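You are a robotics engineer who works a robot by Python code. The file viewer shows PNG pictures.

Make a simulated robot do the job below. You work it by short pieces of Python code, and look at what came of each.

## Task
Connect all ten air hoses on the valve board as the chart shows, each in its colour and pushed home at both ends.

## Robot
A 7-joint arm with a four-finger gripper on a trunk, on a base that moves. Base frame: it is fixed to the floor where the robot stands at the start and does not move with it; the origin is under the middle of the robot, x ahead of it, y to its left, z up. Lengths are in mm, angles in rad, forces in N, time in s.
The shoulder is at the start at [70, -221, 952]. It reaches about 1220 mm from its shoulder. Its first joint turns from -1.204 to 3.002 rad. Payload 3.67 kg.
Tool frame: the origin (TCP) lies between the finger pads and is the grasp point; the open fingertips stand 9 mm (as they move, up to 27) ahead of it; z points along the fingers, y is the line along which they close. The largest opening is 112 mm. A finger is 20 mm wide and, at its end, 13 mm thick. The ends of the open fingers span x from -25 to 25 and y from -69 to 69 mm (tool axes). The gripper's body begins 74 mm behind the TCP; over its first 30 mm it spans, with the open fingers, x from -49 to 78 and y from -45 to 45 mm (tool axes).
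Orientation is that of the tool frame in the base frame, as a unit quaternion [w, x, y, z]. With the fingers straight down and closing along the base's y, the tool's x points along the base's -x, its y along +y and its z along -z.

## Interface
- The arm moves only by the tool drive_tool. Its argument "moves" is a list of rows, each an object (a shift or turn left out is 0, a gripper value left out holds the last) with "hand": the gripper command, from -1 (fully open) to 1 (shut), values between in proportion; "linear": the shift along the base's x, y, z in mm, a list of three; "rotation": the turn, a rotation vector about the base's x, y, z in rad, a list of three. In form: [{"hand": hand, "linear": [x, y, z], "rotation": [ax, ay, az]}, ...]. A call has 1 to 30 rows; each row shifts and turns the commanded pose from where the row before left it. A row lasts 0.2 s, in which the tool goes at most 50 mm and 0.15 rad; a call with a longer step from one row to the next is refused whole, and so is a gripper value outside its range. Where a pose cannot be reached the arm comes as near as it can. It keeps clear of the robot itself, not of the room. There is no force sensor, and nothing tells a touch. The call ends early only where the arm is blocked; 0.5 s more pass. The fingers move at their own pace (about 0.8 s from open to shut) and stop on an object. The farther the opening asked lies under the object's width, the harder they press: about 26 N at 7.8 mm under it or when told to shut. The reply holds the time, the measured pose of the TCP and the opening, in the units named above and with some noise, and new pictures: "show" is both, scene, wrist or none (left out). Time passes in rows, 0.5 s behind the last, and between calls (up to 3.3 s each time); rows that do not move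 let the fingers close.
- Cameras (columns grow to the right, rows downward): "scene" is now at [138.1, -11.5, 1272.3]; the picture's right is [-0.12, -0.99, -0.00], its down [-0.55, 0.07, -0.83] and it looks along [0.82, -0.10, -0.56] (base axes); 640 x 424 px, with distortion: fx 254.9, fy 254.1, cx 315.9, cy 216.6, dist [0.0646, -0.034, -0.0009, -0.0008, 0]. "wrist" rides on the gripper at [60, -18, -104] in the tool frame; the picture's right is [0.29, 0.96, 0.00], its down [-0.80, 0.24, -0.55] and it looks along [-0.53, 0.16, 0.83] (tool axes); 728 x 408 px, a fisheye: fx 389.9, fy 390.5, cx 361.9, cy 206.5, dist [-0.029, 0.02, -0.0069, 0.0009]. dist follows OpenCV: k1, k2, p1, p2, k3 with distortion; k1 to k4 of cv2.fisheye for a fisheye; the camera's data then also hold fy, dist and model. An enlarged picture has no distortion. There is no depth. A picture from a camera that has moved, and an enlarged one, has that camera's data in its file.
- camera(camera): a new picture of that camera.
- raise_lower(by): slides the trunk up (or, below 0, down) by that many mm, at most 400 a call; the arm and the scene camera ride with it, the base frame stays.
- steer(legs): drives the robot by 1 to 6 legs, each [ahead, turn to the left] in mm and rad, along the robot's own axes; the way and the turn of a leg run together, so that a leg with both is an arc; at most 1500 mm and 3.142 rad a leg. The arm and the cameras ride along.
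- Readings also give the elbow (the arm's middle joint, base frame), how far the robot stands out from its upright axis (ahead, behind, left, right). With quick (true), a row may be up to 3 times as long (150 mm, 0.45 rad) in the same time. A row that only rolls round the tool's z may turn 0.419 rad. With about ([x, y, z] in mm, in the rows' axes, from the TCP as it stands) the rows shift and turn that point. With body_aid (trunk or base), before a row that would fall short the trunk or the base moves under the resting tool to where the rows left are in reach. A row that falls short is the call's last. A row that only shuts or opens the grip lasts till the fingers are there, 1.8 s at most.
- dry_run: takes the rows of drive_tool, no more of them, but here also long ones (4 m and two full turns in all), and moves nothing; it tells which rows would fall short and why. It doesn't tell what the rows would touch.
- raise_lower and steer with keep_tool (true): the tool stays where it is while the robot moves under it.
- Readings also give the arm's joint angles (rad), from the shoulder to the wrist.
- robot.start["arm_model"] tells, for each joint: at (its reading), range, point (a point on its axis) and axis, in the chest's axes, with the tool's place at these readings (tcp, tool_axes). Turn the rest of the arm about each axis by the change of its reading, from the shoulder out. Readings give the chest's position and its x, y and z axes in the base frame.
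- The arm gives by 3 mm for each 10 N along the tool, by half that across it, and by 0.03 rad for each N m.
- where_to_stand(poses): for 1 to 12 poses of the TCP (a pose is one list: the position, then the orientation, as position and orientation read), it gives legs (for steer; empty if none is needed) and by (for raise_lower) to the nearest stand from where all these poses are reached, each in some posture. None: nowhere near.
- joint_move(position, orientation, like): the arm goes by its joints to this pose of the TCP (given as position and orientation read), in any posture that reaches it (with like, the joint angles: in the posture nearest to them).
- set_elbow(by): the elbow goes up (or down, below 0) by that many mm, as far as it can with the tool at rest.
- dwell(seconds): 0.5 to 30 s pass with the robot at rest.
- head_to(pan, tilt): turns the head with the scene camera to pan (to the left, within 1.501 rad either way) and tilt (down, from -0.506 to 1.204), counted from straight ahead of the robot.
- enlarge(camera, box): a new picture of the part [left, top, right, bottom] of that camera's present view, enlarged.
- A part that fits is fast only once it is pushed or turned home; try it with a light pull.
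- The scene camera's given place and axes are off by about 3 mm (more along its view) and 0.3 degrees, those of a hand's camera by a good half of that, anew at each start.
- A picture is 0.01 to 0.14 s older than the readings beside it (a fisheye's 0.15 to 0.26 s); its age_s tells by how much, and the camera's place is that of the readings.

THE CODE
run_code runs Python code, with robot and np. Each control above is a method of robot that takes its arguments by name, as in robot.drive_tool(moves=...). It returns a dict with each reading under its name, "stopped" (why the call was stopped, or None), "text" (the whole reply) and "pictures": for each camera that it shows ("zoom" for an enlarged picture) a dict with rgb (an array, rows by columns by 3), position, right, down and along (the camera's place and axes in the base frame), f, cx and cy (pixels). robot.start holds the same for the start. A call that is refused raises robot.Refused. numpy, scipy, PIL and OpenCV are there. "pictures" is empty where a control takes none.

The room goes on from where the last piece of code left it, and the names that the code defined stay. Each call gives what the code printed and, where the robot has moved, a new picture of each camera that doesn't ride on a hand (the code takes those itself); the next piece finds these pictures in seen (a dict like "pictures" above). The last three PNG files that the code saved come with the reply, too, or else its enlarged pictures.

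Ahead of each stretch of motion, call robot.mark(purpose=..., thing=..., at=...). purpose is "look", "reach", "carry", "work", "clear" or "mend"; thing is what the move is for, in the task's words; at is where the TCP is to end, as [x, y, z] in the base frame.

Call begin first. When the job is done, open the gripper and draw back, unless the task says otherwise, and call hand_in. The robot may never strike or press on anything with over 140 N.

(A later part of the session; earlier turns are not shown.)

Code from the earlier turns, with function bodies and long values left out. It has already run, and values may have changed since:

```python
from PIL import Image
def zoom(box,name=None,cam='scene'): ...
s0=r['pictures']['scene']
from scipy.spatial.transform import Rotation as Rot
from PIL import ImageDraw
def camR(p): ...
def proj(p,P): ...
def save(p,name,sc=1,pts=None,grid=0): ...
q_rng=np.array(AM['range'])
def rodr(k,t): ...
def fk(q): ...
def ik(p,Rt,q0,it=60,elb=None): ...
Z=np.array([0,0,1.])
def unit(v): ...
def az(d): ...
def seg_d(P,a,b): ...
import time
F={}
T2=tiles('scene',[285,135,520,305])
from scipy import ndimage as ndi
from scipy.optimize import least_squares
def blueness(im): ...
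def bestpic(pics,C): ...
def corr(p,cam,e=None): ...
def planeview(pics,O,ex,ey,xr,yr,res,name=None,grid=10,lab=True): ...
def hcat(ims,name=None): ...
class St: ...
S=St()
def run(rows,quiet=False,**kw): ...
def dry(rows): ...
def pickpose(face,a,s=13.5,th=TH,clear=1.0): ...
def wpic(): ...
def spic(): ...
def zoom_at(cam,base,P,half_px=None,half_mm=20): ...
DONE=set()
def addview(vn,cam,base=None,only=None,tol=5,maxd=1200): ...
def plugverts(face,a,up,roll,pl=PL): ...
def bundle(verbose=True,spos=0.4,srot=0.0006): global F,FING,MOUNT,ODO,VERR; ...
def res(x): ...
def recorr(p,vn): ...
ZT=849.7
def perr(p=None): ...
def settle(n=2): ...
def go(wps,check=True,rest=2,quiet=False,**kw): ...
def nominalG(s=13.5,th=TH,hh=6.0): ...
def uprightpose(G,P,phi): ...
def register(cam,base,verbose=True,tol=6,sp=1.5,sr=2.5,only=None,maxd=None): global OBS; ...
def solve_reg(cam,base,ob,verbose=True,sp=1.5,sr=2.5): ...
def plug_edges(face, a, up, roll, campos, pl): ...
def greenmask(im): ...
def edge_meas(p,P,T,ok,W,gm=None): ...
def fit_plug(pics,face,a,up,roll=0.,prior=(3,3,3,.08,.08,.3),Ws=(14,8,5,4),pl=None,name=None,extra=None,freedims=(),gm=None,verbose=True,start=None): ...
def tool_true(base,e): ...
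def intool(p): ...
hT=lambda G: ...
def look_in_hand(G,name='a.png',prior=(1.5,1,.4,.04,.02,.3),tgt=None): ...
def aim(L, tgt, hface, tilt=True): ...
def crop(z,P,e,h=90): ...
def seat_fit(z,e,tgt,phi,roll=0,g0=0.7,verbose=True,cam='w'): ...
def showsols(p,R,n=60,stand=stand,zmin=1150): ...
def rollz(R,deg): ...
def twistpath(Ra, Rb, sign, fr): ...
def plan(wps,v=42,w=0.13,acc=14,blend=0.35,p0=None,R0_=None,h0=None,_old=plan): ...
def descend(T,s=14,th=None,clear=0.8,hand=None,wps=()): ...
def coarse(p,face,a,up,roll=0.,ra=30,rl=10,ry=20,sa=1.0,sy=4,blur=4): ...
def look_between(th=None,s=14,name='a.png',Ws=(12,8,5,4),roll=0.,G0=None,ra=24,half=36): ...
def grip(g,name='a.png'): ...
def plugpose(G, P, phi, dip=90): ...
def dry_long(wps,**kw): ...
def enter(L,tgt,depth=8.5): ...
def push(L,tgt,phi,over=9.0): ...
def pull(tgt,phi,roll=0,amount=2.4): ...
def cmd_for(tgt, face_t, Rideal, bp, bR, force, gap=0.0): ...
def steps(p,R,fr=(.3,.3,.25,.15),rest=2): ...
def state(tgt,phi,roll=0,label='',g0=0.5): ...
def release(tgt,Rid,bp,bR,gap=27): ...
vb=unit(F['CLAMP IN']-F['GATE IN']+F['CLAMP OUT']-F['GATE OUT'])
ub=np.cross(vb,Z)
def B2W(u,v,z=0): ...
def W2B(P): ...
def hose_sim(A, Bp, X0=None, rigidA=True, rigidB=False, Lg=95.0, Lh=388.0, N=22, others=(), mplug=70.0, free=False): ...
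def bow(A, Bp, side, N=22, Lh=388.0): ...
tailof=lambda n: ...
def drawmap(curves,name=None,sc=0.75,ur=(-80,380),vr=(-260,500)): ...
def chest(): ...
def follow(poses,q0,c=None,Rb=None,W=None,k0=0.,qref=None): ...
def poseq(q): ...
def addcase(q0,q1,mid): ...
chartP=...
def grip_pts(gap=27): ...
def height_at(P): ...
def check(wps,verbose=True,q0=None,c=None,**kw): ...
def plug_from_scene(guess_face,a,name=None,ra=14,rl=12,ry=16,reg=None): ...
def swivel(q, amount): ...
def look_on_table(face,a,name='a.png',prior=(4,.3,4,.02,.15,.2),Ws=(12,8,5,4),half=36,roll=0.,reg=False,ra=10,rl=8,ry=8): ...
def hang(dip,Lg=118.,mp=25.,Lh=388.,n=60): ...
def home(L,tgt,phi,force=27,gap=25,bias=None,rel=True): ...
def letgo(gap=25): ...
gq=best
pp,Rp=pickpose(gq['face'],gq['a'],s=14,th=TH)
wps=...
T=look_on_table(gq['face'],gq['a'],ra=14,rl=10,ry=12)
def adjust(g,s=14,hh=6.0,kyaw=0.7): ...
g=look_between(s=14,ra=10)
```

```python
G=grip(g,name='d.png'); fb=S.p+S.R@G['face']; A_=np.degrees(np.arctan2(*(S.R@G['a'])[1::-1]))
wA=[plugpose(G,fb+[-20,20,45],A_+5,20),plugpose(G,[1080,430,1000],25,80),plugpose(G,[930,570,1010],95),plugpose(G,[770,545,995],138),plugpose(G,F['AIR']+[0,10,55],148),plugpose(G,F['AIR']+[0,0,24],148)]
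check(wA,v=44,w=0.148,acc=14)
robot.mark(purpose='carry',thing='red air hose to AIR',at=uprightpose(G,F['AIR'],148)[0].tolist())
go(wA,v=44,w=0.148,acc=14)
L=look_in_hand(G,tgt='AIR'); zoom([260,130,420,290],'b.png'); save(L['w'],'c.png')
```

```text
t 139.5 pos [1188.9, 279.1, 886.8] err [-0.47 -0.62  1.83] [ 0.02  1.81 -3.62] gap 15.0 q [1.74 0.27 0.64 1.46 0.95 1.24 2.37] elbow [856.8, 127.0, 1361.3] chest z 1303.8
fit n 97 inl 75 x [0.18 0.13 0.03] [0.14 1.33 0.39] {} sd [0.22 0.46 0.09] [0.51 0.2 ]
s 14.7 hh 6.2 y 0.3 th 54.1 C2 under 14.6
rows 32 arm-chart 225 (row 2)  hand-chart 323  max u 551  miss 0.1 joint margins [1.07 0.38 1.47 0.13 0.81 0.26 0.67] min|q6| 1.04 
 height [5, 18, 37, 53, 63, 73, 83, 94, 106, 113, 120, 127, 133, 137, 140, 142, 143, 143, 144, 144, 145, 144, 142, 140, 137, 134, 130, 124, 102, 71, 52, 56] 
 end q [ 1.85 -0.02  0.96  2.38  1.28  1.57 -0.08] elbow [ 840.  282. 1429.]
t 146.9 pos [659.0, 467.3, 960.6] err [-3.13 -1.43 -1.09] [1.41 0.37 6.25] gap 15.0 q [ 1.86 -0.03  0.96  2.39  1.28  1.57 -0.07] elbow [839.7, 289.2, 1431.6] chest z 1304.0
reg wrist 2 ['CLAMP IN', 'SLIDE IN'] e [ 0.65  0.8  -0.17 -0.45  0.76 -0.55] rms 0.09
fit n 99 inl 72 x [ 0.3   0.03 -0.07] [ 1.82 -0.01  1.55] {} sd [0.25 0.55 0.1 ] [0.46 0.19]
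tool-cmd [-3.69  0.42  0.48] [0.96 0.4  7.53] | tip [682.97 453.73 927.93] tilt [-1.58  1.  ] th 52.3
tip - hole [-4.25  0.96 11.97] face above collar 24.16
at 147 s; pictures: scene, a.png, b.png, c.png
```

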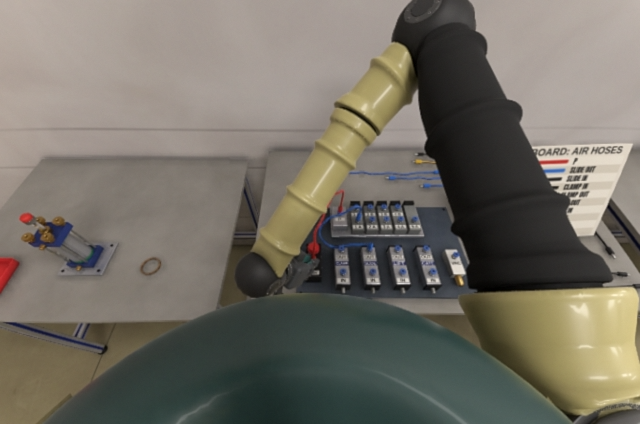

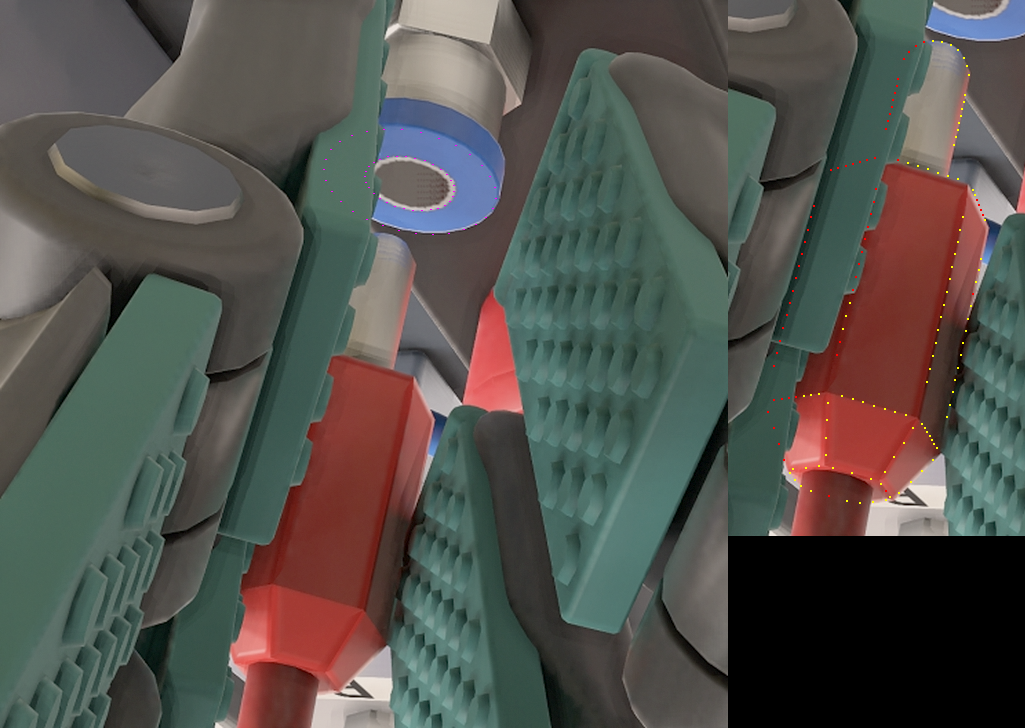

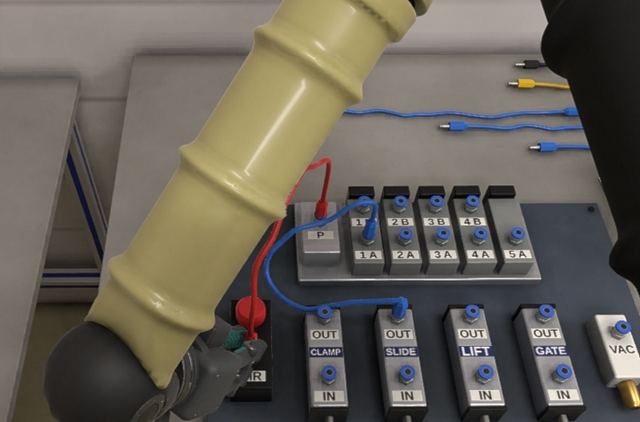

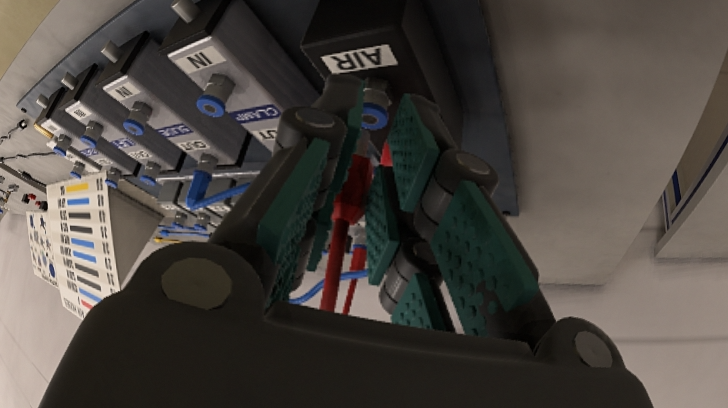

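```python
def collar_pts(n,campos):
    C=F[n]; v=unit((campos-C)*[1,1,0]); A0=np.degrees(np.arctan2(v[1],v[0])); P=[];T=[]
    def arc(r,dz,a0,a1,k):
        for t in np.linspace(a0,a1,k): P.append(C+r*az(A0+t)+Z*dz); T.append(az(A0+t+90))
    arc(RC,-3,-70,70,14)
    if n in DONE: arc(RC,0,-80,80,14)
    else: arc(RC,0,-170,170,30); arc(4.15,0,-170,170,24)
    for sg in(-1,1):
        for dz in(-0.8,-1.5,-2.2): P.append(C+RC*az(A0+sg*90)+Z*dz); T.append(Z)
    return np.array(P),np.array(T)
RC=7.95
def reg_edges(base,e0,tgt=None,maxd=260,verbose=True,name=None,sp=1.5,sr=2.5):
    pc=corr(base,'w',e0); H,W=base['rgb'].shape[:2]; items=[]; gm=greenmask(base['rgb'])
    for n,C in F.items():
        d=C-pc['position']; u=proj(pc,C)
        if np.linalg.norm(d)>maxd or unit(d)@pc['along']<0.45 or unit(d)[2]>-0.2 or not(14<u[0]<W-14 and 14<u[1]<H-14): continue
        r_=int(max(4,8/np.linalg.norm(d)*390)); pt=base['rgb'][max(0,int(u[1])-r_):int(u[1])+r_,max(0,int(u[0])-r_):int(u[0])+r_]
        if (blueness(pt)>0.13).mean()<0.12 and n!=tgt: continue
        items.append((n,zoom_at('wrist',base,C,half_px=max(40,16/np.linalg.norm(d)*390))))
    holes=S.reg[2] if getattr(S,'reg',None) and S.reg[1] is base else []
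    e=np.array(e0,float)
    if not items: return e
    for Wd in(16,9,5,4):
        ms=[]
        for n,z in items:
            cz=corr(z,'w',e); cz.update({k:z[k] for k in('_f','_g','_gd') if k in z}); P,T_=collar_pts(n,cz['position']); m,nn,g=edge_meas(cz,P,T_,np.ones(len(P),bool),Wd)
            z.update({k:cz[k] for k in('_f','_g','_gd')})
            b=z.setdefault('_b',ndi.maximum_filter(blueness(z['rgb']),7)); mi=np.clip(np.round(m).astype(int),0,np.array(b.shape[::-1])-1); g&=b[mi[:,1],mi[:,0]]>0.13
            ms.append((P[g],m[g],nn[g],np.linalg.norm(F[n]-cz['position'])/cz['f']))
        def res(e,c=Wd/60):
            r=[]
            for (n,z),(P,m,nn,sc) in zip(items,ms):
                if len(P)>1:
                    x=((proj(corr(z,'w',e),P)-m)*nn).sum(1)*sc; r.append(np.sign(x)*np.sqrt(c*c*np.log1p((x/c)**2))/(0.2 if n==tgt else 0.3))
            q=corr(base,'w',e)
            for Pn,D,_ in holes: c_=(Pn-q['position'])@camR(q); r.append((c_-D*np.linalg.norm(c_))/0.15)
            return np.concatenate(r+[e[:3]/sp,e[3:]/sr])
        e=least_squares(res,e,method='lm').x
    out=[]
    for (n,z),(P,m,nn,sc) in zip(items,ms):
        x=((proj(corr(z,'w',e),P)-m)*nn).sum(1)*sc if len(P)>1 else np.zeros(0); out.append('%s %d/%d'%(n,(abs(x)<0.12).sum(),len(x)))
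    if verbose: print('edges',out,'e',e)
    if name:
        ims=[]
        for n,z in items[:6]:
            im=Image.fromarray(z['rgb']); d=ImageDraw.Draw(im); cz=corr(z,'w',e); U=proj(cz,collar_pts(n,cz['position'])[0])
            for q in U: d.rectangle([q[0]-1,q[1]-1,q[0]+1,q[1]+1],fill=(255,255,0))
            lo=U.min(0)-20; hi=U.max(0)+20; ims.append(im.crop((int(lo[0]),int(lo[1]),int(hi[0]),int(hi[1]))))
        hcat(ims,name)
    return e
t0=time.time(); e=register('wrist',L['w']); e2=reg_edges(L['w'],e,'AIR',name='a.png'); S.reg=None; e3=reg_edges(L['w'],np.zeros(6),'AIR'); print(time.time()-t0)
for ee in(e,e2,e3): tp,tR=tool_true(L['w'],ee); print(tp+tR@(L['g']['face']+L['g']['a']*12.2)-F['AIR'])
```

```text
reg wrist 2 ['CLAMP IN', 'SLIDE IN'] e [ 0.65  0.8  -0.16 -0.45  0.74 -0.54] rms 0.09
edges ['CLAMP IN 27/57', 'AIR 32/36'] e [ 1.28  0.22 -0.36 -0.13 -0.01  0.44]
edges ['CLAMP IN 41/56', 'AIR 32/36'] e [ 1.4   0.09 -0.41 -0.19  0.82 -1.11]
6.094655752182007
[-4.25  0.96 11.97]
[-3.68  0.29 11.75]
[-3.52  0.25 11.69]
at 147 s; pictures: a.png
```

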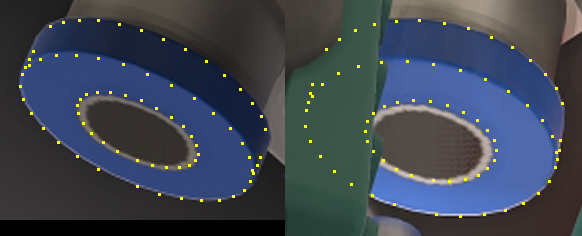

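```python
def collar_pts(n,campos):
    C=F[n]; v=unit((campos-C)*[1,1,0]); A0=np.degrees(np.arctan2(v[1],v[0])); P=[];T=[]
    def arc(r,dz,a0,a1,k):
        for t in np.linspace(a0,a1,k): P.append(C+r*az(A0+t)+Z*dz); T.append(az(A0+t+90))
    arc(RC,-3,-70,70,14)
    if n in DONE: arc(RC,0,-80,80,14)
    else: arc(RC,0,-170,170,30); arc(RI,0,-170,170,24)
    for sg in(-1,1):
        for dz in(-0.8,-1.5,-2.2): P.append(C+RC*az(A0+sg*90)+Z*dz); T.append(Z)
    return np.array(P),np.array(T)
e=register('wrist',L['w'])
for RC,RI in((7.95,4.0),(8.0,4.0),(8.0,3.9)):
    e2=reg_edges(L['w'],e,'AIR',name='a.png'); tp,tR=tool_true(L['w'],e2); print(RC,RI,tp+tR@(L['g']['face']+L['g']['a']*12.2)-F['AIR'])
```

```text
reg wrist 2 ['CLAMP IN', 'SLIDE IN'] e [ 0.65  0.8  -0.17 -0.45  0.76 -0.54] rms 0.09
edges ['CLAMP IN 31/55', 'AIR 34/41'] e [ 1.24  0.25 -0.34 -0.13  0.04  0.31]
7.95 4.0 [-3.71  0.33 11.77]
edges ['CLAMP IN 31/56', 'AIR 35/42'] e [ 1.18  0.3  -0.27 -0.1   0.19  0.33]
8.0 4.0 [-3.77  0.4  11.83]
edges ['CLAMP IN 30/58', 'AIR 40/42'] e [ 1.17  0.28 -0.26 -0.07  0.28  0.23]
8.0 3.9 [-3.78  0.39 11.84]
at 147 s; pictures: a.png
```

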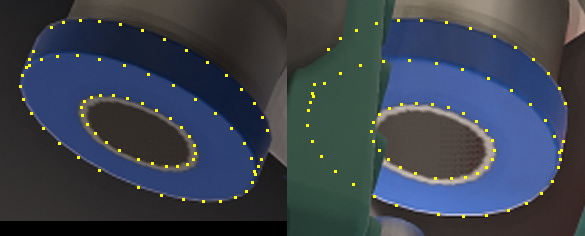

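```python
RC,RI=8.0,3.95
def look_in_hand(G,name='a.png',prior=(1.5,.7,.4,.03,.02,.3),tgt=None,inside=False,wide=True):
    w=wpic(); e=register('wrist',w,verbose=False); nh=len(S.reg[2]) if S.reg and S.reg[1] is w else 0; e=reg_edges(w,e,tgt); tp,tR=tool_true(w,e); fb=tp+tR@G['face']
    z=zoom_at('wrist',w,fb+tR@G['a']*2,half_mm=30); zt=intool(z)
    gm=(lambda P:(tp+P@tR.T)[:,2]>F[tgt][2]+0.5) if inside else None
    g=fit_plug([zt],G['face'],G['a'],hT(G),G.get('roll',0.),name='',prior=prior,gm=gm)
    tip=tp+tR@(g['face']+g['a']*12.2); ab=tR@g['a']
    print('holes',nh,'tool-cmd',tp-S.p,Rot.from_matrix(tR@S.R.T).as_rotvec()*1000,'| tilt',np.degrees(ab[:2]),'th',round(np.degrees(np.arctan2(g['a'][2],g['a'][0])),1))
    cz=corr(z,'w',e); im=Image.fromarray(z['rgb']).point(lambda v:int(255*(v/255)**0.7)); d=ImageDraw.Draw(im)
    if tgt is not None:
        print('tip - hole',tip-F[tgt],'face above collar',round((tp+tR@g['face'])[2]-F[tgt][2],2))
        for rr_ in(RI,RC):
            for q in proj(cz,[F[tgt]+rr_*az(t) for t in range(0,360,12)]): d.rectangle([q[0]-.5,q[1]-.5,q[0]+.5,q[1]+.5],fill=(255,0,255))
    if name: hcat([im.crop((200,60,560,560))]+S.fitims+([Image.fromarray(w['rgb'])] if wide else []),name)
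    return dict(w=w,e=e,tp=tp,tR=tR,g=g,tip=tip,ab=ab,z=z)
def state(tgt,phi,roll=0,label='',g0=0.3):
    w=wpic(); e=register('wrist',w,verbose=False); was=tgt in DONE; DONE.add(tgt); e=reg_edges(w,e,tgt,verbose=False)
    if not was: DONE.discard(tgt)
    tp,tR=tool_true(w,e); z=zoom_at('wrist',w,F[tgt]+[0,0,8],half_mm=30)
    gg=max([seat_fit(z,e,tgt,phi,roll,g0=g_,verbose=False) for g_ in(g0,g0+2.5)],key=lambda g:g['inl']); S.gap=gg['face'][2]-F[tgt][2]; S.dz=(tp-S.p)[2]; S.face_t=tR.T@(gg['face']-tp); S.tp,S.tR=tp,tR; S.w=w
    print(label,'gap %.2f'%S.gap,'inl',gg['inl'],'tool-cmd',tp-S.p,'rot',Rot.from_matrix(tR@S.R.T).as_rotvec()*1000,'face in tool',S.face_t)
    return planeview([corr(z,'w',e)],F[tgt]+az(phi)*6.5,az(phi-90),-Z,(-7,9),(-8,6),0.05,grid=2).point(lambda v:int(255*(v/255)**0.6))
def enter(L,tgt,depth=8.0,kt=0.7):
    g=L['g']; k=np.cross(L['ab'],-Z); k=k*kt if np.linalg.norm(k)>np.radians(1.0) else k*0
    dR=Rot.from_rotvec(k).as_matrix(); tip_t=g['face']+g['a']*12.2
    p1=S.p+F[tgt]+[0,0,16.5-12.2]-dR@L['tR']@tip_t-L['tp']; d1=p1-S.p; n=2
    rows=[{'linear':(d1*[f,f,z_]).tolist(),'rotation':(k*f).tolist()} for f,z_ in((.75,.4),(.25,.35),(0,.25))]
    rows+=[{'linear':[0,0,-(16.5-depth)/3]} for i in range(3)]+[{}]
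    return run(rows)
L=look_in_hand(G,tgt='AIR',name=None); G=dict(L['g']); robot.mark(purpose='work',thing='push red air hose into AIR',at=aim(L,'AIR',0)[0].tolist())
enter(L,'AIR'); L=look_in_hand(G,tgt='AIR',inside=True)
```

```text
edges ['CLAMP IN 30/59', 'AIR 36/43'] e [ 1.19  0.3  -0.27 -0.05  0.2   0.24]
fit n 100 inl 79 x [ 0.3  -0.03 -0.05] [1.82 0.01 1.63] {} sd [0.22 0.47 0.09] [0.43 0.18]
holes 2 tool-cmd [-3.19 -0.14  0.35] [1.53 0.47 6.66] | tilt [-1.57  1.05] th 52.3
tip - hole [-3.7   0.39 11.83] face above collar 24.02
t 148.4 pos [662.6, 468.7, 945.5] err [-2.58 -0.08  0.52] [-0.81 -0.47  1.52] gap 15.0 q [ 1.83 -0.05  0.93  2.36  1.26  1.58 -0.06] elbow [842.7, 297.1, 1415.9] chest z 1304.6
edges ['CLAMP IN 33/62', 'AIR 22/24'] e [-0.6   1.03  0.78  0.45 -0.42  1.73]
fit n 96 inl 75 x [ 0.1  -0.56 -0.03] [ 0.4  -1.21  0.7 ] {} sd [0.2  0.5  0.09] [0.62 0.22]
holes 1 tool-cmd [-2.84  0.36  1.67] [-0.86 -0.8   2.15] | tilt [-1.37 -0.63] th 51.9
tip - hole [ 0.41 -0.32 -2.91] face above collar 9.29
at 149 s; pictures: scene, a.png
```

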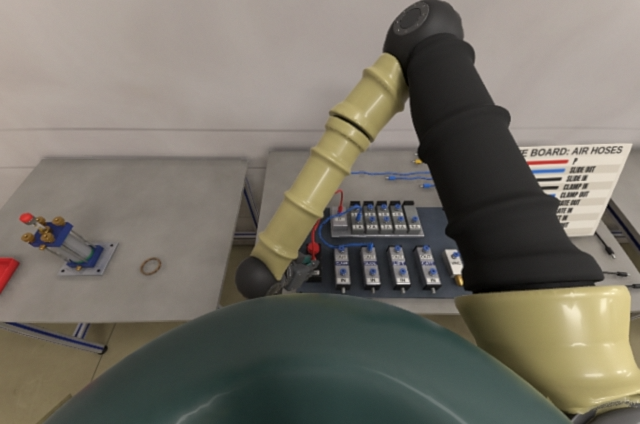

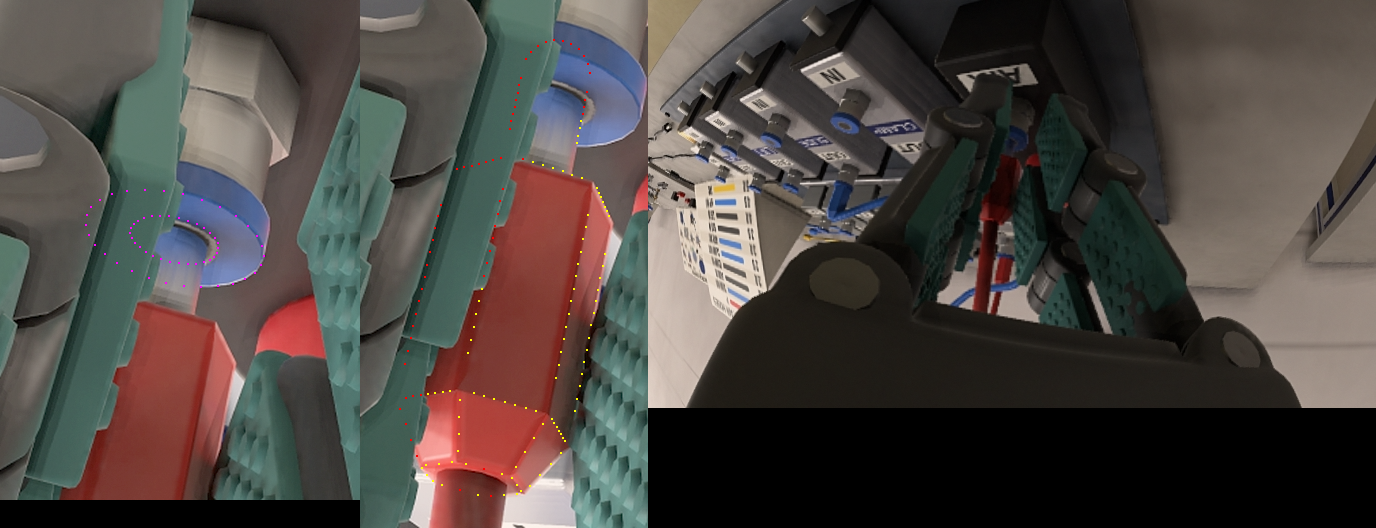

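```python
def finish(L,tgt,phi,thing,gap=25):
    i1=home(L,tgt,phi)
    if S.gap<0.5:
        robot.mark(purpose='clear',thing=thing,at=(S.p-S.R[:,2]*60).tolist()); i2=letgo(gap); hcat([i1,i2,Image.fromarray(S.w['rgb'])],'a.png')
    else: print('NOT HOME'); hcat([i1,Image.fromarray(S.w['rgb'])],'a.png')
finish(L,'AIR',148,'red air hose in AIR')
gb=plug_from_scene([1172,-3,856],az(-85),'b.png')
```

```text
t 150.0 pos [663.1, 467.7, 936.8] err [-3.52 -0.11  6.65] [ -6.78 -16.05   3.22] gap 15.0 q [ 1.82 -0.05  0.92  2.36  1.24  1.57 -0.06] elbow [844.2, 298.0, 1411.9] chest z 1304.5
push gap 0.32 inl 70 tool-cmd [-3.22  0.18  6.38] rot [ -8.65 -16.59   3.59] face in tool [-10.41  -0.32  33.16]
t 151.1 pos [665.6, 468.7, 933.7] err [-0.85  0.65 -0.75] [ 6.66 -0.63  8.82] gap 24.5 q [ 1.82 -0.05  0.91  2.36  1.23  1.57 -0.06] elbow [842.6, 298.2, 1409.4] chest z 1304.2
released gap 0.35 inl 107 tool-cmd [-1.62  1.29  0.73] rot [ 7.03 -1.1   6.81] face in tool [-10.73  -1.91  31.68]
fit n 23 inl 20 x [-0.6  -0.    1.13] [ 0.07 -0.33 -0.44] {} sd [0.32 0.2  0.5 ] [0.56 1.51]
face [1159.46    6.49  856.21] az -80.7
at 151 s; pictures: scene, a.png, b.png
```

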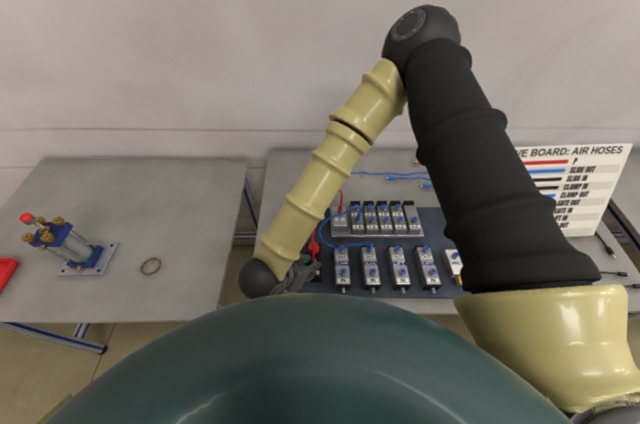

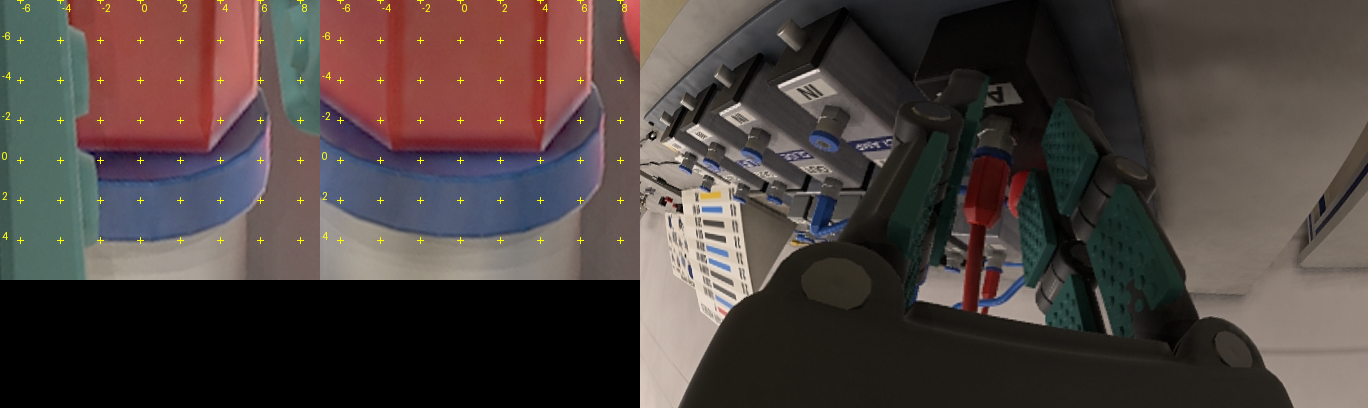

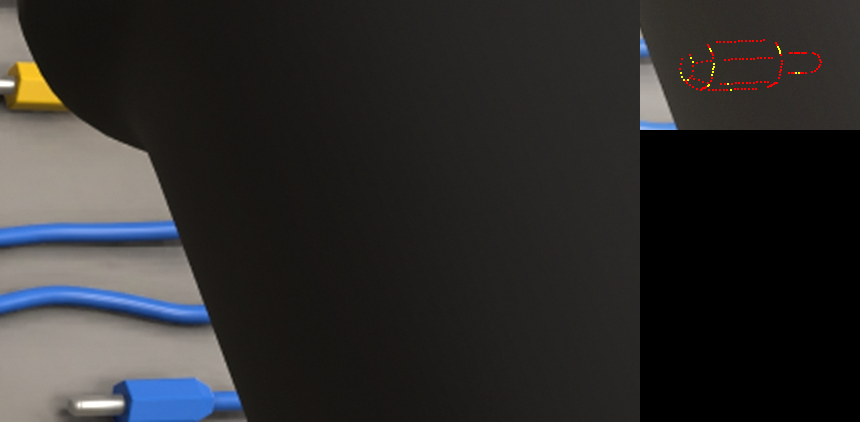

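```python
zb=[recorr(p,'s2') for p in T2]; pz=bestpic(zb,np.array([1175,0,856.]))
f,a=coarse(pz,np.array([1172,0,856.2]),az(-85),Z,ra=14,rl=12,ry=12,blur=3); gb=fit_plug([pz],f,a,Z,name='a.png',prior=(4,.2,4,.01,.15,.1),Ws=(8,5,4)); print(gb['face'],np.degrees(np.arctan2(gb['a'][1],gb['a'][0])))
TH=62; pp,Rp=pickpose(gb['face'],gb['a'],s=12.5,th=TH)
for sg in(1,-1):
    wps=[(S.p-S.R[:,2]*55,None),([680,470,1140],twistpath(S.R,Rp,sg,.2)),([900,330,1150],twistpath(S.R,Rp,sg,.55)),([1130,100,1020],twistpath(S.R,Rp,sg,.92)),(pp+[0,0,45],Rp,)]
    check(wps+[(pp,)],v=46,w=0.148,acc=16)
```

```text
fit n 149 inl 126 x [ 0.27  0.   -1.3 ] [0.04 3.41 2.78] {} sd [0.38 0.2  0.4 ] [0.55 1.58]
[1170.65   -3.18  856.21] -80.41079991563755
rows 31 arm-chart 81 (row 30)  hand-chart 146  max u 491  miss 0.1 joint margins [0.85 0.33 1.35 0.12 1.2  0.22 0.56] min|q6| 1.58 
 height [-3, 67, 99, 130, 118, 188, 182, 150, 200, 204, 215, 241, 228, 206, 207, 159, 196, 169, 175, 192, 196, 185, 172, 159, 147, 133, 109, 78, 46, 17, 1] 
 end q [1.62 0.51 0.74 1.26 1.06 1.58 2.44] elbow [ 831.    8. 1302.]
rows 25 arm-chart 139 (row 24)  hand-chart 144  max u 491  miss 30.8 joint margins [0.87 0.33 1.37 0.12 1.18 0.22 0.  ] min|q6| 1.33 
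 height [-3, 67, 110, 108, 170, 145, 203, 229, 247, 212, 209, 164, 193, 173, 180, 198, 182, 166, 151, 134, 109, 78, 46, 16, 1] 
 end q [ 1.79  0.3   0.32  1.29  1.42  1.33 -3.  ] elbow [ 851.  103. 1380.]
at 151 s; pictures: a.png
```

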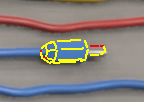

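```python
wps=[(S.p-S.R[:,2]*55,None),([680,470,1140],twistpath(S.R,Rp,1,.2)),([900,330,1150],twistpath(S.R,Rp,1,.55)),([1130,100,1020],twistpath(S.R,Rp,1,.92)),(pp+[0,0,45],Rp,)]
qs=check(wps+[(pp,)],verbose=False,v=46,w=0.148,acc=16)
Gn=nominalG(12.5,TH,6)
def checkfrom(qs,p,R,wps,**kw): return check(wps,q0=qs[-1],p0=p,R0_=R,**kw)
wc=[plugpose(Gn,[1165,20,910],-82,10),plugpose(Gn,[1060,210,1040],-105,75),plugpose(Gn,[940,280,1010],228),plugpose(Gn,F['2B']+[0,0,24],228)]
checkfrom(qs,pp,Rp,wc)
wc2=wc[:2]+[plugpose(Gn,[850,330,1090],215),plugpose(Gn,F['CLAMP OUT']+[0,0,24],215)]
checkfrom(qs,pp,Rp,wc2);
```

```text
rows 19 arm-chart 82 (row 0)  hand-chart 109  max u 491  miss 15.3 joint margins [1.17 0.93 1.23 0.28 1.14 0.43 0.  ] min|q6| 0.91 
 height [13, 38, 63, 76, 90, 104, 119, 135, 150, 167, 177, 181, 179, 156, 95, 96, 51, 30, 17] 
 end q [1.51 1.15 1.34 2.24 1.15 0.91 3.  ] elbow [ 635. -240. 1281.]
rows 24 arm-chart 82 (row 0)  hand-chart 109  max u 491  miss 68.4 joint margins [1.13 0.93 0.99 0.   1.15 0.43 0.  ] min|q6| 1.07 
 height [13, 39, 63, 76, 90, 105, 120, 135, 151, 168, 178, 187, 195, 195, 138, 144, 150, 141, 127, 146, 93, 64, 42, 31] 
 end q [1.24 1.   1.57 2.51 0.81 1.33 3.  ] elbow [ 678. -195. 1203.]
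at 151 s; pictures: none, as the robot has not moved
```

```python
def stand_now():
    c,Rb=chest(); return (c[0],c[1],np.degrees(np.arctan2(Rb[1,0],Rb[0,0])),c[2])
def ikw(p,R,q0):
    c,Rb=chest(); return ik(Rb.T@(np.array(p)-c),Rb.T@R,q0,it=100)
def fkw(q):
    c,Rb=chest(); x,R,pts,_=fk(np.array(q,float)); return Rb@x+c,Rb@R
def jpath(qa,qb,n=6): return [fkw(qa+(qb-qa)*t) for t in np.linspace(0,1,n+1)[1:-1]]
pa=[(S.p-S.R[:,2]*55,S.R),(S.p-S.R[:,2]*70+[20,0,110],S.R)]
qa=check(pa,verbose=False)[-1]; print(qa)
pb=pp+[-15,35,130]
for q2 in(-0.15,0.1,0.3,0.5):
    qb,err=ikw(pb,Rp,[1.9,q2,q2+.1,1.3,-1.5,-1.2,-.5]); mid=jpath(qa,qb); print('qb',qb,round(err,4),[m[0].round().tolist() for m in mid])
    qs=check(pa+mid+[(pb,Rp),(pp+[0,0,45],Rp),(pp,Rp)],v=46,w=0.148,acc=16)
```

```text
[ 2.03  0.04  1.23  2.42  1.56  1.66 -0.19]
qb [ 2.03  0.04 -0.    1.44 -1.37 -1.13 -0.65] 0.0 [[755.0, 606.0, 1032.0], [844.0, 670.0, 994.0], [901.0, 646.0, 942.0], [957.0, 512.0, 878.0], [1046.0, 284.0, 877.0]]
rows 36 arm-chart 155 (row 31)  hand-chart 150  max u 491  miss 16.3 joint margins [0.86 0.   1.36 0.1  1.36 0.37 1.62] min|q6| 0.01 
 height [-3, 67, 111, 156, 181, 193, 175, 157, 141, 128, 115, 102, 89, 76, 62, 49, 36, 22, 9, -3, -3, -2, 1, -2, 0, 8, 22, 42, 64, 86, 108, 119, 89, 47, 17, 1] 
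 end q [ 1.65 -0.33 -0.68  1.26 -0.58 -0.69 -0.93] elbow [ 825.  390. 1314.]
qb [ 2.02  0.15  0.14  1.44 -1.51 -1.25 -0.64] 0.0002 [[756.0, 618.0, 1044.0], [842.0, 689.0, 1021.0], [894.0, 667.0, 976.0], [951.0, 530.0, 905.0], [1046.0, 294.0, 891.0]]
rows 37 arm-chart 155 (row 32)  hand-chart 150  max u 491  miss 14.3 joint margins [0.83 0.   1.36 0.1  1.36 0.37 1.65] min|q6| 0.00 
 height [-3, 67, 111, 155, 182, 198, 182, 168, 156, 147, 140, 132, 122, 111, 100, 88, 75, 61, 46, 33, 22, 20, 20, 20, 16, 17, 23, 35, 53, 72, 91, 111, 119, 88, 47, 16, 1] 
 end q [ 1.65 -0.33 -0.69  1.26 -0.58 -0.69 -0.93] elbow [ 825.  390. 1313.]
qb [ 2.    0.24  0.26  1.44 -1.62 -1.35 -0.64] 0.0009 [[756.0, 627.0, 1053.0], [840.0, 703.0, 1043.0], [887.0, 682.0, 1003.0], [946.0, 541.0, 926.0], [1046.0, 301.0, 902.0]]
rows 37 arm-chart 155 (row 32)  hand-chart 149  max u 491  miss 13.8 joint margins [0.82 0.   1.36 0.1  1.36 0.37 1.66] min|q6| 0.05 
 height [-3, 68, 112, 158, 184, 199, 186, 175, 166, 160, 157, 152, 145, 136, 126, 115, 102, 87, 71, 56, 44, 39, 36, 35, 31, 29, 33, 42, 58, 75, 93, 111, 120, 90, 48, 17, 1] 
 end q [ 1.65 -0.33 -0.69  1.26 -0.58 -0.69 -0.93] elbow [ 824.  390. 1313.]
qb [ 1.97  0.33  0.38  1.44 -1.72 -1.45 -0.65] 0.0 [[756.0, 636.0, 1062.0], [836.0, 717.0, 1065.0], [880.0, 694.0, 1030.0], [941.0, 551.0, 947.0], [1048.0, 307.0, 912.0]]
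rows 38 arm-chart 155 (row 33)  hand-chart 149  max u 491  miss 12.9 joint margins [0.8  0.   1.35 0.1  1.36 0.37 1.68] min|q6| 0.03 
 height [-3, 68, 111, 156, 184, 203, 192, 183, 176, 173, 173, 173, 170, 163, 155, 146, 135, 121, 104, 88, 73, 61, 55, 52, 49, 43, 40, 43, 51, 65, 81, 97, 114, 120, 89, 48, 17, 1] 
 end q [ 1.65 -0.33 -0.69  1.26 -0.58 -0.69 -0.93] elbow [ 824.  390. 1313.]
at 151 s; pictures: none, as the robot has not moved
```

```python
def ori_path(Ra,Rb,m,sign,frs):
    za,zb_=Ra[:,2],Rb[:,2]; mid=unit(za+zb_) if m is None else unit(m); ctrl=2*mid*np.linalg.norm(za+zb_)/2-(za+zb_)/2 if m is None else 2*mid-(za+zb_)/2
    ts=np.linspace(0,1,41); Rs=[Ra]
    for t in ts[1:]:
        z=unit((1-t)**2*za+2*t*(1-t)*ctrl+t*t*zb_); k=np.cross(Rs[-1][:,2],z); n=np.linalg.norm(k); Rs.append(rodr(k/n,np.arcsin(min(n,1)))@Rs[-1] if n>1e-9 else Rs[-1])
    M=Rs[-1].T@Rb; ro=np.arctan2(M[1,0],M[0,0])
    if sign>0 and ro<0: ro+=2*np.pi
    if sign<0 and ro>0: ro-=2*np.pi
    return [Rs[int(round(f*40))]@rodr(Z,ro*round(f*40)/40) for f in frs]
def evalpath(wps,q0=None,p0=None,R0_=None,c=None,**kw):
    kw=dict(dict(v=46,w=0.148,acc=16),**kw); rows,poses=plan(wps,p0=p0,R0_=R0_,**kw); c_,Rb=chest(); c=c_ if c is None else c; q0=np.array(S.last['joint angles'] if q0 is None else q0); qs=follow(poses,q0,c,Rb); miss=0; cl=1e9
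    for q,(p,R) in zip(qs,poses):
        x,Rq,pts,_=fk(q); W=pts@Rb.T+c; miss=max(miss,np.linalg.norm(Rb@x+c-p),300*np.linalg.norm(Rot.from_matrix(Rb@Rq@R.T).as_rotvec()))
        cl=min(cl,seg_d(chartP,W[3],W[5]).min()-48,seg_d(chartP,W[5],p-R[:,2]*90).min()-50)
    mar=np.minimum(qs-q_rng[:,0],q_rng[:,1]-qs); mar[:,1]=np.maximum(mar[:,1],0.15) if qs[:,1].min()>-0.3 else mar[:,1]; dq=np.abs(np.diff(np.r_[[q0],qs],axis=0))
    cost=len(rows)+miss*3+max(0,45-cl)*0.8+np.maximum(0.12-mar.min(0),0).sum()*150+max(0,dq.max()-0.3)*40+dq.sum()*0.6
    return cost,qs,dict(rows=len(rows),miss=round(float(miss),1),chart=round(cl),mar=round(float(mar.min()),2),dq=round(float(dq.max()),2))
def transfer(pre,vias,post,cont=(),frs=None,top=3,q0=None,p0=None,R0_=None,c=None,signs=(1,-1)):
    # pre: waypoints before the turn, vias: positions during it, post: waypoints from its end on; cont: later paths that must follow
    Ra=pre[-1][1] if pre else (S.R if R0_ is None else R0_); Rb=post[0][1]; P=np.array([pre[-1][0] if pre else (S.p if p0 is None else p0)]+list(vias)+[post[0][0]],float)
    L_=np.r_[0,np.cumsum(np.linalg.norm(np.diff(P,axis=0),axis=1))]; L_/=L_[-1]; k=np.arange(1,8)/8; k=np.array(sorted(set(np.round(np.r_[k,L_[1:-1]]*40)/40))); k=k[np.r_[True,np.diff(k)>0.04]]
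    Pk=np.array([np.interp(k,L_,P[:,j]) for j in range(3)]).T; out=[]; m0=unit(Ra[:,2]+Rb[:,2])
    for sg in signs:
        for m in [None]+[unit(m0+r_*az(A)) for r_ in(0.35,0.8) for A in range(0,360,60)]:
            wps=list(pre)+list(zip(Pk,ori_path(Ra,Rb,m,sg,k)))+list(post); cost,qs,info=evalpath(wps,q0,p0,R0_,c); ci=[]
            if info['miss']<3:
                for cw in cont:
                    c2,q2,i2=evalpath(cw,qs[-1],wps[-1][0],wps[-1][1],c); cost+=c2/len(cont); ci.append(i2)
            else: cost+=500
            out.append((cost,sg,m,wps,qs[-1],info,ci))
    out.sort(key=lambda o:o[0])
    for o in out[:top]: print(round(o[0]),o[1],o[2],o[4],o[5],o[6])
    return out[0][3]
t0=time.time()
pre=[(S.p-S.R[:,2]*55,S.R)]
print('right end'); wR=transfer(pre,[[690,470,1130],[900,330,1150],[1125,100,1020]],[(pp+[0,0,45],Rp),(pp,Rp)],cont=[wc])
ppL,RpL=pickpose([1130,432,856],az(95),s=12.5,th=TH)
wcL=[plugpose(Gn,[1130,440,920],97,10),plugpose(Gn,[1080,380,1200],150,60),plugpose(Gn,[980,360,1130],210,80),plugpose(Gn,[925,295,1010],228),plugpose(Gn,F['2B']+[0,0,24],228)]
print('left end'); wL=transfer(pre,[[690,490,1130],[900,500,1150],[1105,450,1020]],[(ppL+[0,0,45],RpL),(ppL,RpL)],cont=[wcL]); print(time.time()-t0)
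```

```text
right end
563 1 [ 0.77 -0.44 -0.46] [1.45 0.62 1.1  1.26 0.8  1.74 2.33] {'rows': 30, 'miss': 0.1, 'chart': 57, 'mar': 0.04, 'dq': 0.11} [{'rows': 17, 'miss': 159.2, 'chart': 57, 'mar': 0.0, 'dq': 0.18}]
571 1 [ 0.57 -0.37 -0.74] [1.48 0.61 1.05 1.26 0.83 1.72 2.34] {'rows': 31, 'miss': 0.1, 'chart': 59, 'mar': 0.06, 'dq': 0.11} [{'rows': 17, 'miss': 162.7, 'chart': 59, 'mar': 0.0, 'dq': 0.18}]
580 1 [ 0.6  -0.55 -0.58] [1.51 0.59 0.98 1.26 0.89 1.69 2.37] {'rows': 30, 'miss': 0.1, 'chart': 63, 'mar': 0.1, 'dq': 0.11} [{'rows': 17, 'miss': 168.0, 'chart': 63, 'mar': 0.0, 'dq': 0.18}]
left end
56 1 [-0.47  0.35 -0.81] [ 1.13  0.64  1.69  1.2   2.44  0.93 -1.54] {'rows': 22, 'miss': 0.1, 'chart': 46, 'mar': 0.12, 'dq': 0.12} [{'rows': 25, 'miss': 0.1, 'chart': 50, 'mar': 0.26, 'dq': 0.11}]
57 1 [ 0.13  0.08 -0.99] [ 1.09  0.64  1.77  1.2   2.38  0.95 -1.51] {'rows': 21, 'miss': 0.1, 'chart': 46, 'mar': 0.11, 'dq': 0.14} [{'rows': 25, 'miss': 0.1, 'chart': 50, 'mar': 0.26, 'dq': 0.11}]
57 1 [-0.11 -0.34 -0.93] [ 1.1   0.64  1.75  1.2   2.39  0.95 -1.51] {'rows': 23, 'miss': 0.1, 'chart': 46, 'mar': 0.14, 'dq': 0.16} [{'rows': 25, 'miss': 0.1, 'chart': 50, 'mar': 0.26, 'dq': 0.11}]
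6.156375408172607
at 151 s; pictures: none, as the robot has not moved
```

```python
def armlow(W):
    P=np.r_[np.linspace(W[1],W[3],8),np.linspace(W[3],W[5],12)]; Q=W2B(P); m=(Q[:,0]>-60)&(Q[:,0]<300)&(Q[:,1]>-130)&(Q[:,1]<430); m[-2:]=False
    return min(P[m,2].min()-55-1030 if m.any() else 999,(P[:,2]-55-ZT-20).min())
def evalpath(wps,q0=None,p0=None,R0_=None,c=None,**kw):
    kw=dict(dict(v=46,w=0.148,acc=16),**kw); rows,poses=plan(wps,p0=p0,R0_=R0_,**kw); c_,Rb=chest(); c=c_ if c is None else c; q0=np.array(S.last['joint angles'] if q0 is None else q0); qs=follow(poses,q0,c,Rb); miss=0; cl=1e9; low=1e9
    for q,(p,R) in zip(qs,poses):
        x,Rq,pts,_=fk(q); W=pts@Rb.T+c; miss=max(miss,np.linalg.norm(Rb@x+c-p),300*np.linalg.norm(Rot.from_matrix(Rb@Rq@R.T).as_rotvec()))
        cl=min(cl,seg_d(chartP,W[3],W[5]).min()-48,seg_d(chartP,W[5],p-R[:,2]*90).min()-50,seg_d(chartP,W[1],W[3]).min()-70); low=min(low,armlow(W))
    mar=np.minimum(qs-q_rng[:,0],q_rng[:,1]-qs); mar[:,1]=np.maximum(mar[:,1],0.15) if qs[:,1].min()>-0.3 else mar[:,1]; dq=np.abs(np.diff(np.r_[[q0],qs],axis=0))
    cost=len(rows)+miss*3+max(0,50-cl)*0.8+max(0,30-low)*0.4+np.maximum(0.12-mar.min(0),0).sum()*150+max(0,dq.max()-0.3)*40+dq.sum()*0.6
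    return cost,qs,dict(rows=len(rows),miss=round(float(miss),1),chart=round(cl),low=round(low),mar=round(float(mar.min()),2),dq=round(float(dq.max()),2),elbow=W[3].round().astype(int).tolist())
pz=bestpic(zb,np.array([1132,432,856.])); f,a=coarse(pz,np.array([1130,432,856.2]),az(95),Z,ra=14,rl=12,ry=12,blur=3); gb=fit_plug([pz],f,a,Z,name='a.png',prior=(4,.2,4,.01,.15,.1),Ws=(8,5,4)); print(gb['face'],np.degrees(np.arctan2(gb['a'][1],gb['a'][0])))
ppL,RpL=pickpose(gb['face'],gb['a'],s=12.5,th=TH)
for vias in ([[690,490,1130],[900,500,1150],[1105,450,1020]],[[700,500,1140],[880,420,1170],[1090,400,1040]]):
    wL=transfer(pre,vias,[(ppL+[0,0,45],RpL),(ppL,RpL)],cont=[wcL],top=2)
```

```text
fit n 158 inl 131 x [-0.31  0.01  1.86] [-0.13 -0.86  2.05] {} sd [0.28 0.2  0.43] [0.56 1.94]
[1127.17  424.51  856.18] 99.85601330160114
106 1 [-0.5   0.34 -0.8 ] [ 1.14  0.62  1.68  1.15  2.47  1.04 -1.6 ] {'rows': 22, 'miss': 0.1, 'chart': 44, 'low': -34, 'mar': 0.12, 'dq': 0.13, 'elbow': [775, -40, 1125]} [{'rows': 25, 'miss': 0.1, 'chart': 48, 'low': -15, 'mar': 0.26, 'dq': 0.12, 'elbow': [640, -237, 1294]}]
110 1 [-0.16 -0.33 -0.93] [ 1.12  0.62  1.73  1.15  2.42  1.05 -1.58] {'rows': 23, 'miss': 0.1, 'chart': 44, 'low': -38, 'mar': 0.14, 'dq': 0.16, 'elbow': [771, -39, 1116]} [{'rows': 25, 'miss': 0.1, 'chart': 48, 'low': -20, 'mar': 0.26, 'dq': 0.12, 'elbow': [637, -239, 1284]}]
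105 1 [-0.5   0.34 -0.8 ] [ 1.16  0.63  1.65  1.15  2.49  1.03 -1.62] {'rows': 22, 'miss': 0.1, 'chart': 44, 'low': -31, 'mar': 0.12, 'dq': 0.13, 'elbow': [777, -40, 1131]} [{'rows': 25, 'miss': 0.1, 'chart': 48, 'low': -13, 'mar': 0.26, 'dq': 0.12, 'elbow': [642, -236, 1301]}]
107 1 [ 0.08  0.08 -0.99] [ 1.14  0.62  1.7   1.15  2.45  1.04 -1.6 ] {'rows': 21, 'miss': 0.1, 'chart': 44, 'low': -35, 'mar': 0.12, 'dq': 0.12, 'elbow': [773, -39, 1122]} [{'rows': 25, 'miss': 0.1, 'chart': 48, 'low': -17, 'mar': 0.26, 'dq': 0.12, 'elbow': [639, -238, 1291]}]
at 151 s; pictures: a.png
```

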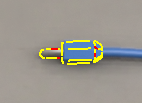

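```python
c0s=recorr(s0,'s0'); im=Image.fromarray(s0['rgb']).crop((100,230,420,330)).resize((1280,400),Image.LANCZOS).point(lambda v:int(255*(v/255)**0.6)); d=ImageDraw.Draw(im)
for u_,col in((620,'red'),(660,'yellow'),(700,'lime'),(750,'cyan')):
    U=proj(c0s,[B2W(u_,v_,0) for v_ in range(-700,700,40)]); [d.ellipse([(q[0]-100)*4,(q[1]-230)*4,(q[0]-100)*4+3,(q[1]-230)*4+3],fill=col) for q in U]
im.save('a.png')
planeview(zb,B2W(0,0,ZT),-vb,-ub,(-460,100),(-720,-480),0.5,'b.png',grid=20);
```

```text
at 151 s; pictures: a.png, b.png
```

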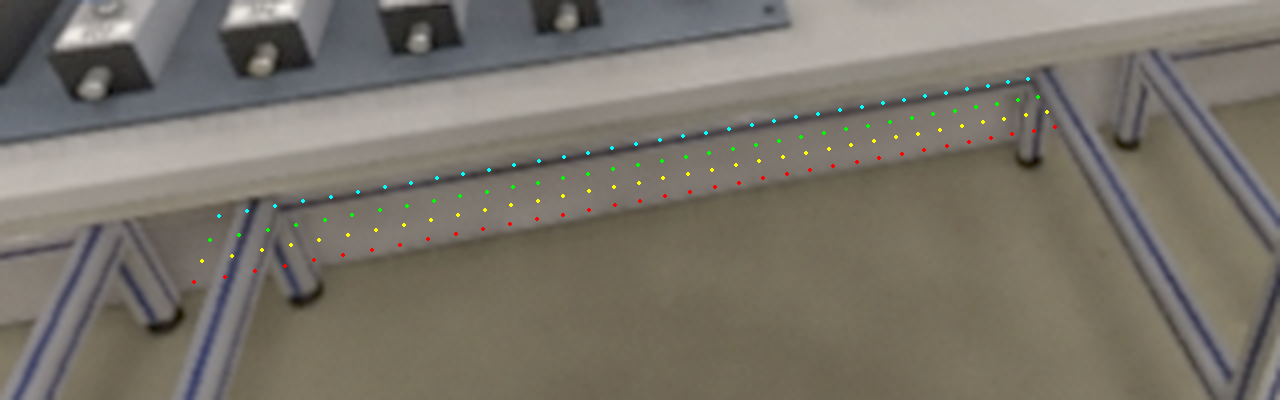

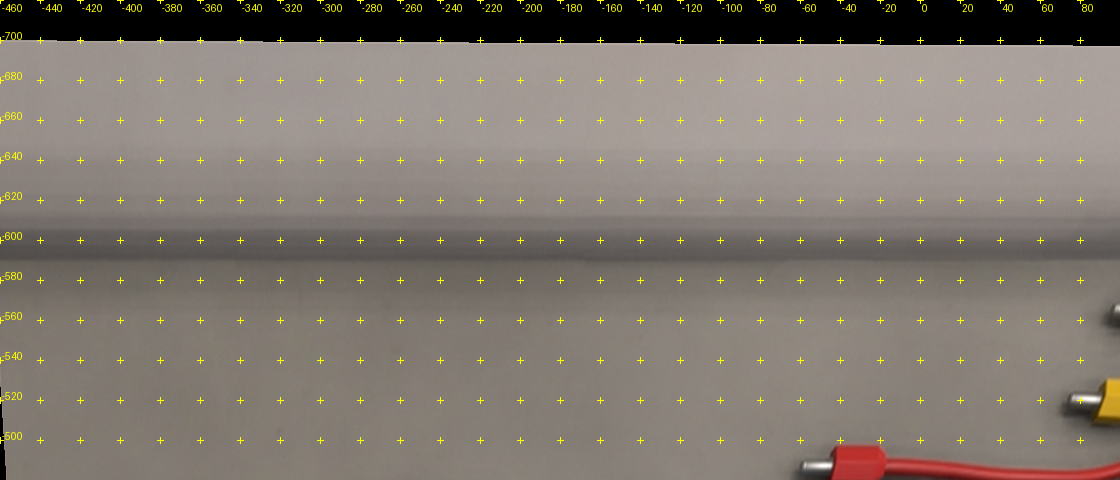

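```python
UW=602
wL=transfer(pre,[[700,500,1140],[880,420,1170],[1090,400,1040]],[(ppL+[0,0,45],RpL)],cont=[[(ppL,RpL)]+wcL],top=1)
robot.mark(purpose='reach',thing='blue air hose',at=ppL.tolist())
go(wL,v=46,w=0.148,acc=16,rest=1)
T=look_on_table(gb['face'],gb['a'],ra=12,rl=10,ry=12); zoom([280,130,440,290],'b.png');
```

```text
98 1 [-0.5   0.34 -0.8 ] [ 1.21  0.66  1.65  1.21  2.49  1.02 -1.56] {'rows': 21, 'miss': 0.1, 'chart': 44, 'low': 3, 'mar': 0.12, 'dq': 0.13, 'elbow': [778, -53, 1154]} [{'rows': 26, 'miss': 0.1, 'chart': 44, 'low': -23, 'mar': 0.26, 'dq': 0.16, 'elbow': [642, -236, 1301]}]
t 156.3 pos [1130.1, 402.0, 932.3] err [-1.26  1.56  1.94] [-0.73 -3.34  1.13] gap 24.5 q [ 1.22  0.66  1.64  1.23  2.49  1.01 -1.54] elbow [778.7, -54.7, 1152.2] chest z 1301.3
fit n 155 inl 137 x [-0.33  0.17 -0.24] [1.18 1.14 2.4 ] {} sd [0.15 0.28 0.05] [0.49 0.17]
face [1128.92  425.46  856.55] az 94.7 dip -1.1 tool-cmd [-1.97  2.17  3.65] [-1.81 -3.68 -1.5 ]
at 156 s; pictures: scene, a.png, b.png
```

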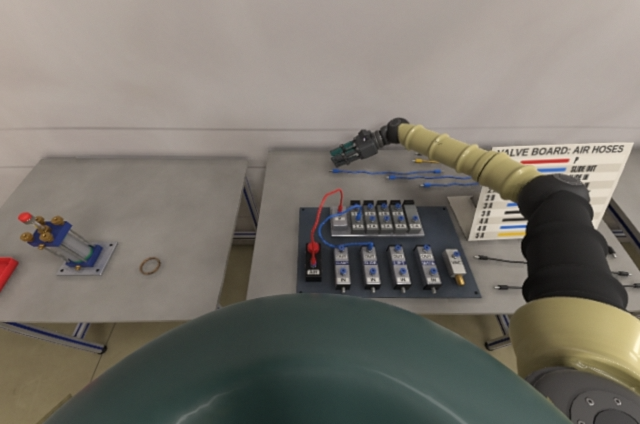

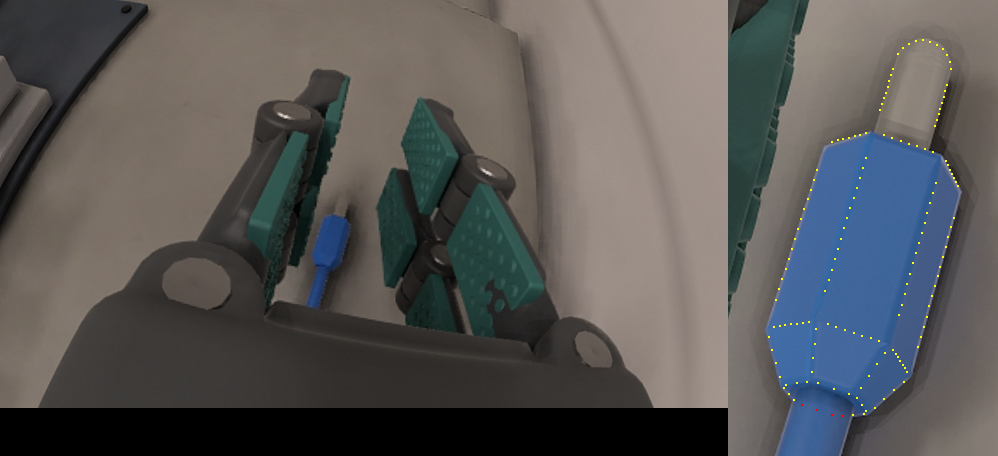

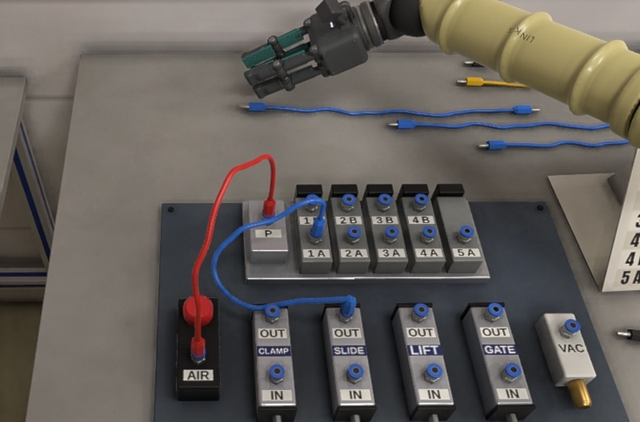

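```python
descend(T,s=12.5,clear=1.0); g=look_between(s=12.5,ra=6)
```

```text
t 157.7 pos [1131.7, 398.7, 884.2] err [-1.2  -0.25  2.49] [-1.4  -2.99 -2.61] gap 24.5 q [ 1.16  0.66  1.65  1.22  2.48  0.92 -1.55] elbow [767.8, -59.1, 1128.7] chest z 1301.3
fit n 147 inl 134 x [-0.35  0.81 -0.06] [-0.12  0.25  1.18] {} sd [0.34 0.51 0.09] [0.48 0.16]
s 13.1  axis over C1 6.5  y 0.4  th 62.1  yaw 0.3  C2 under face 10.2  C1 z 849.7
at 158 s; pictures: scene, a.png
```

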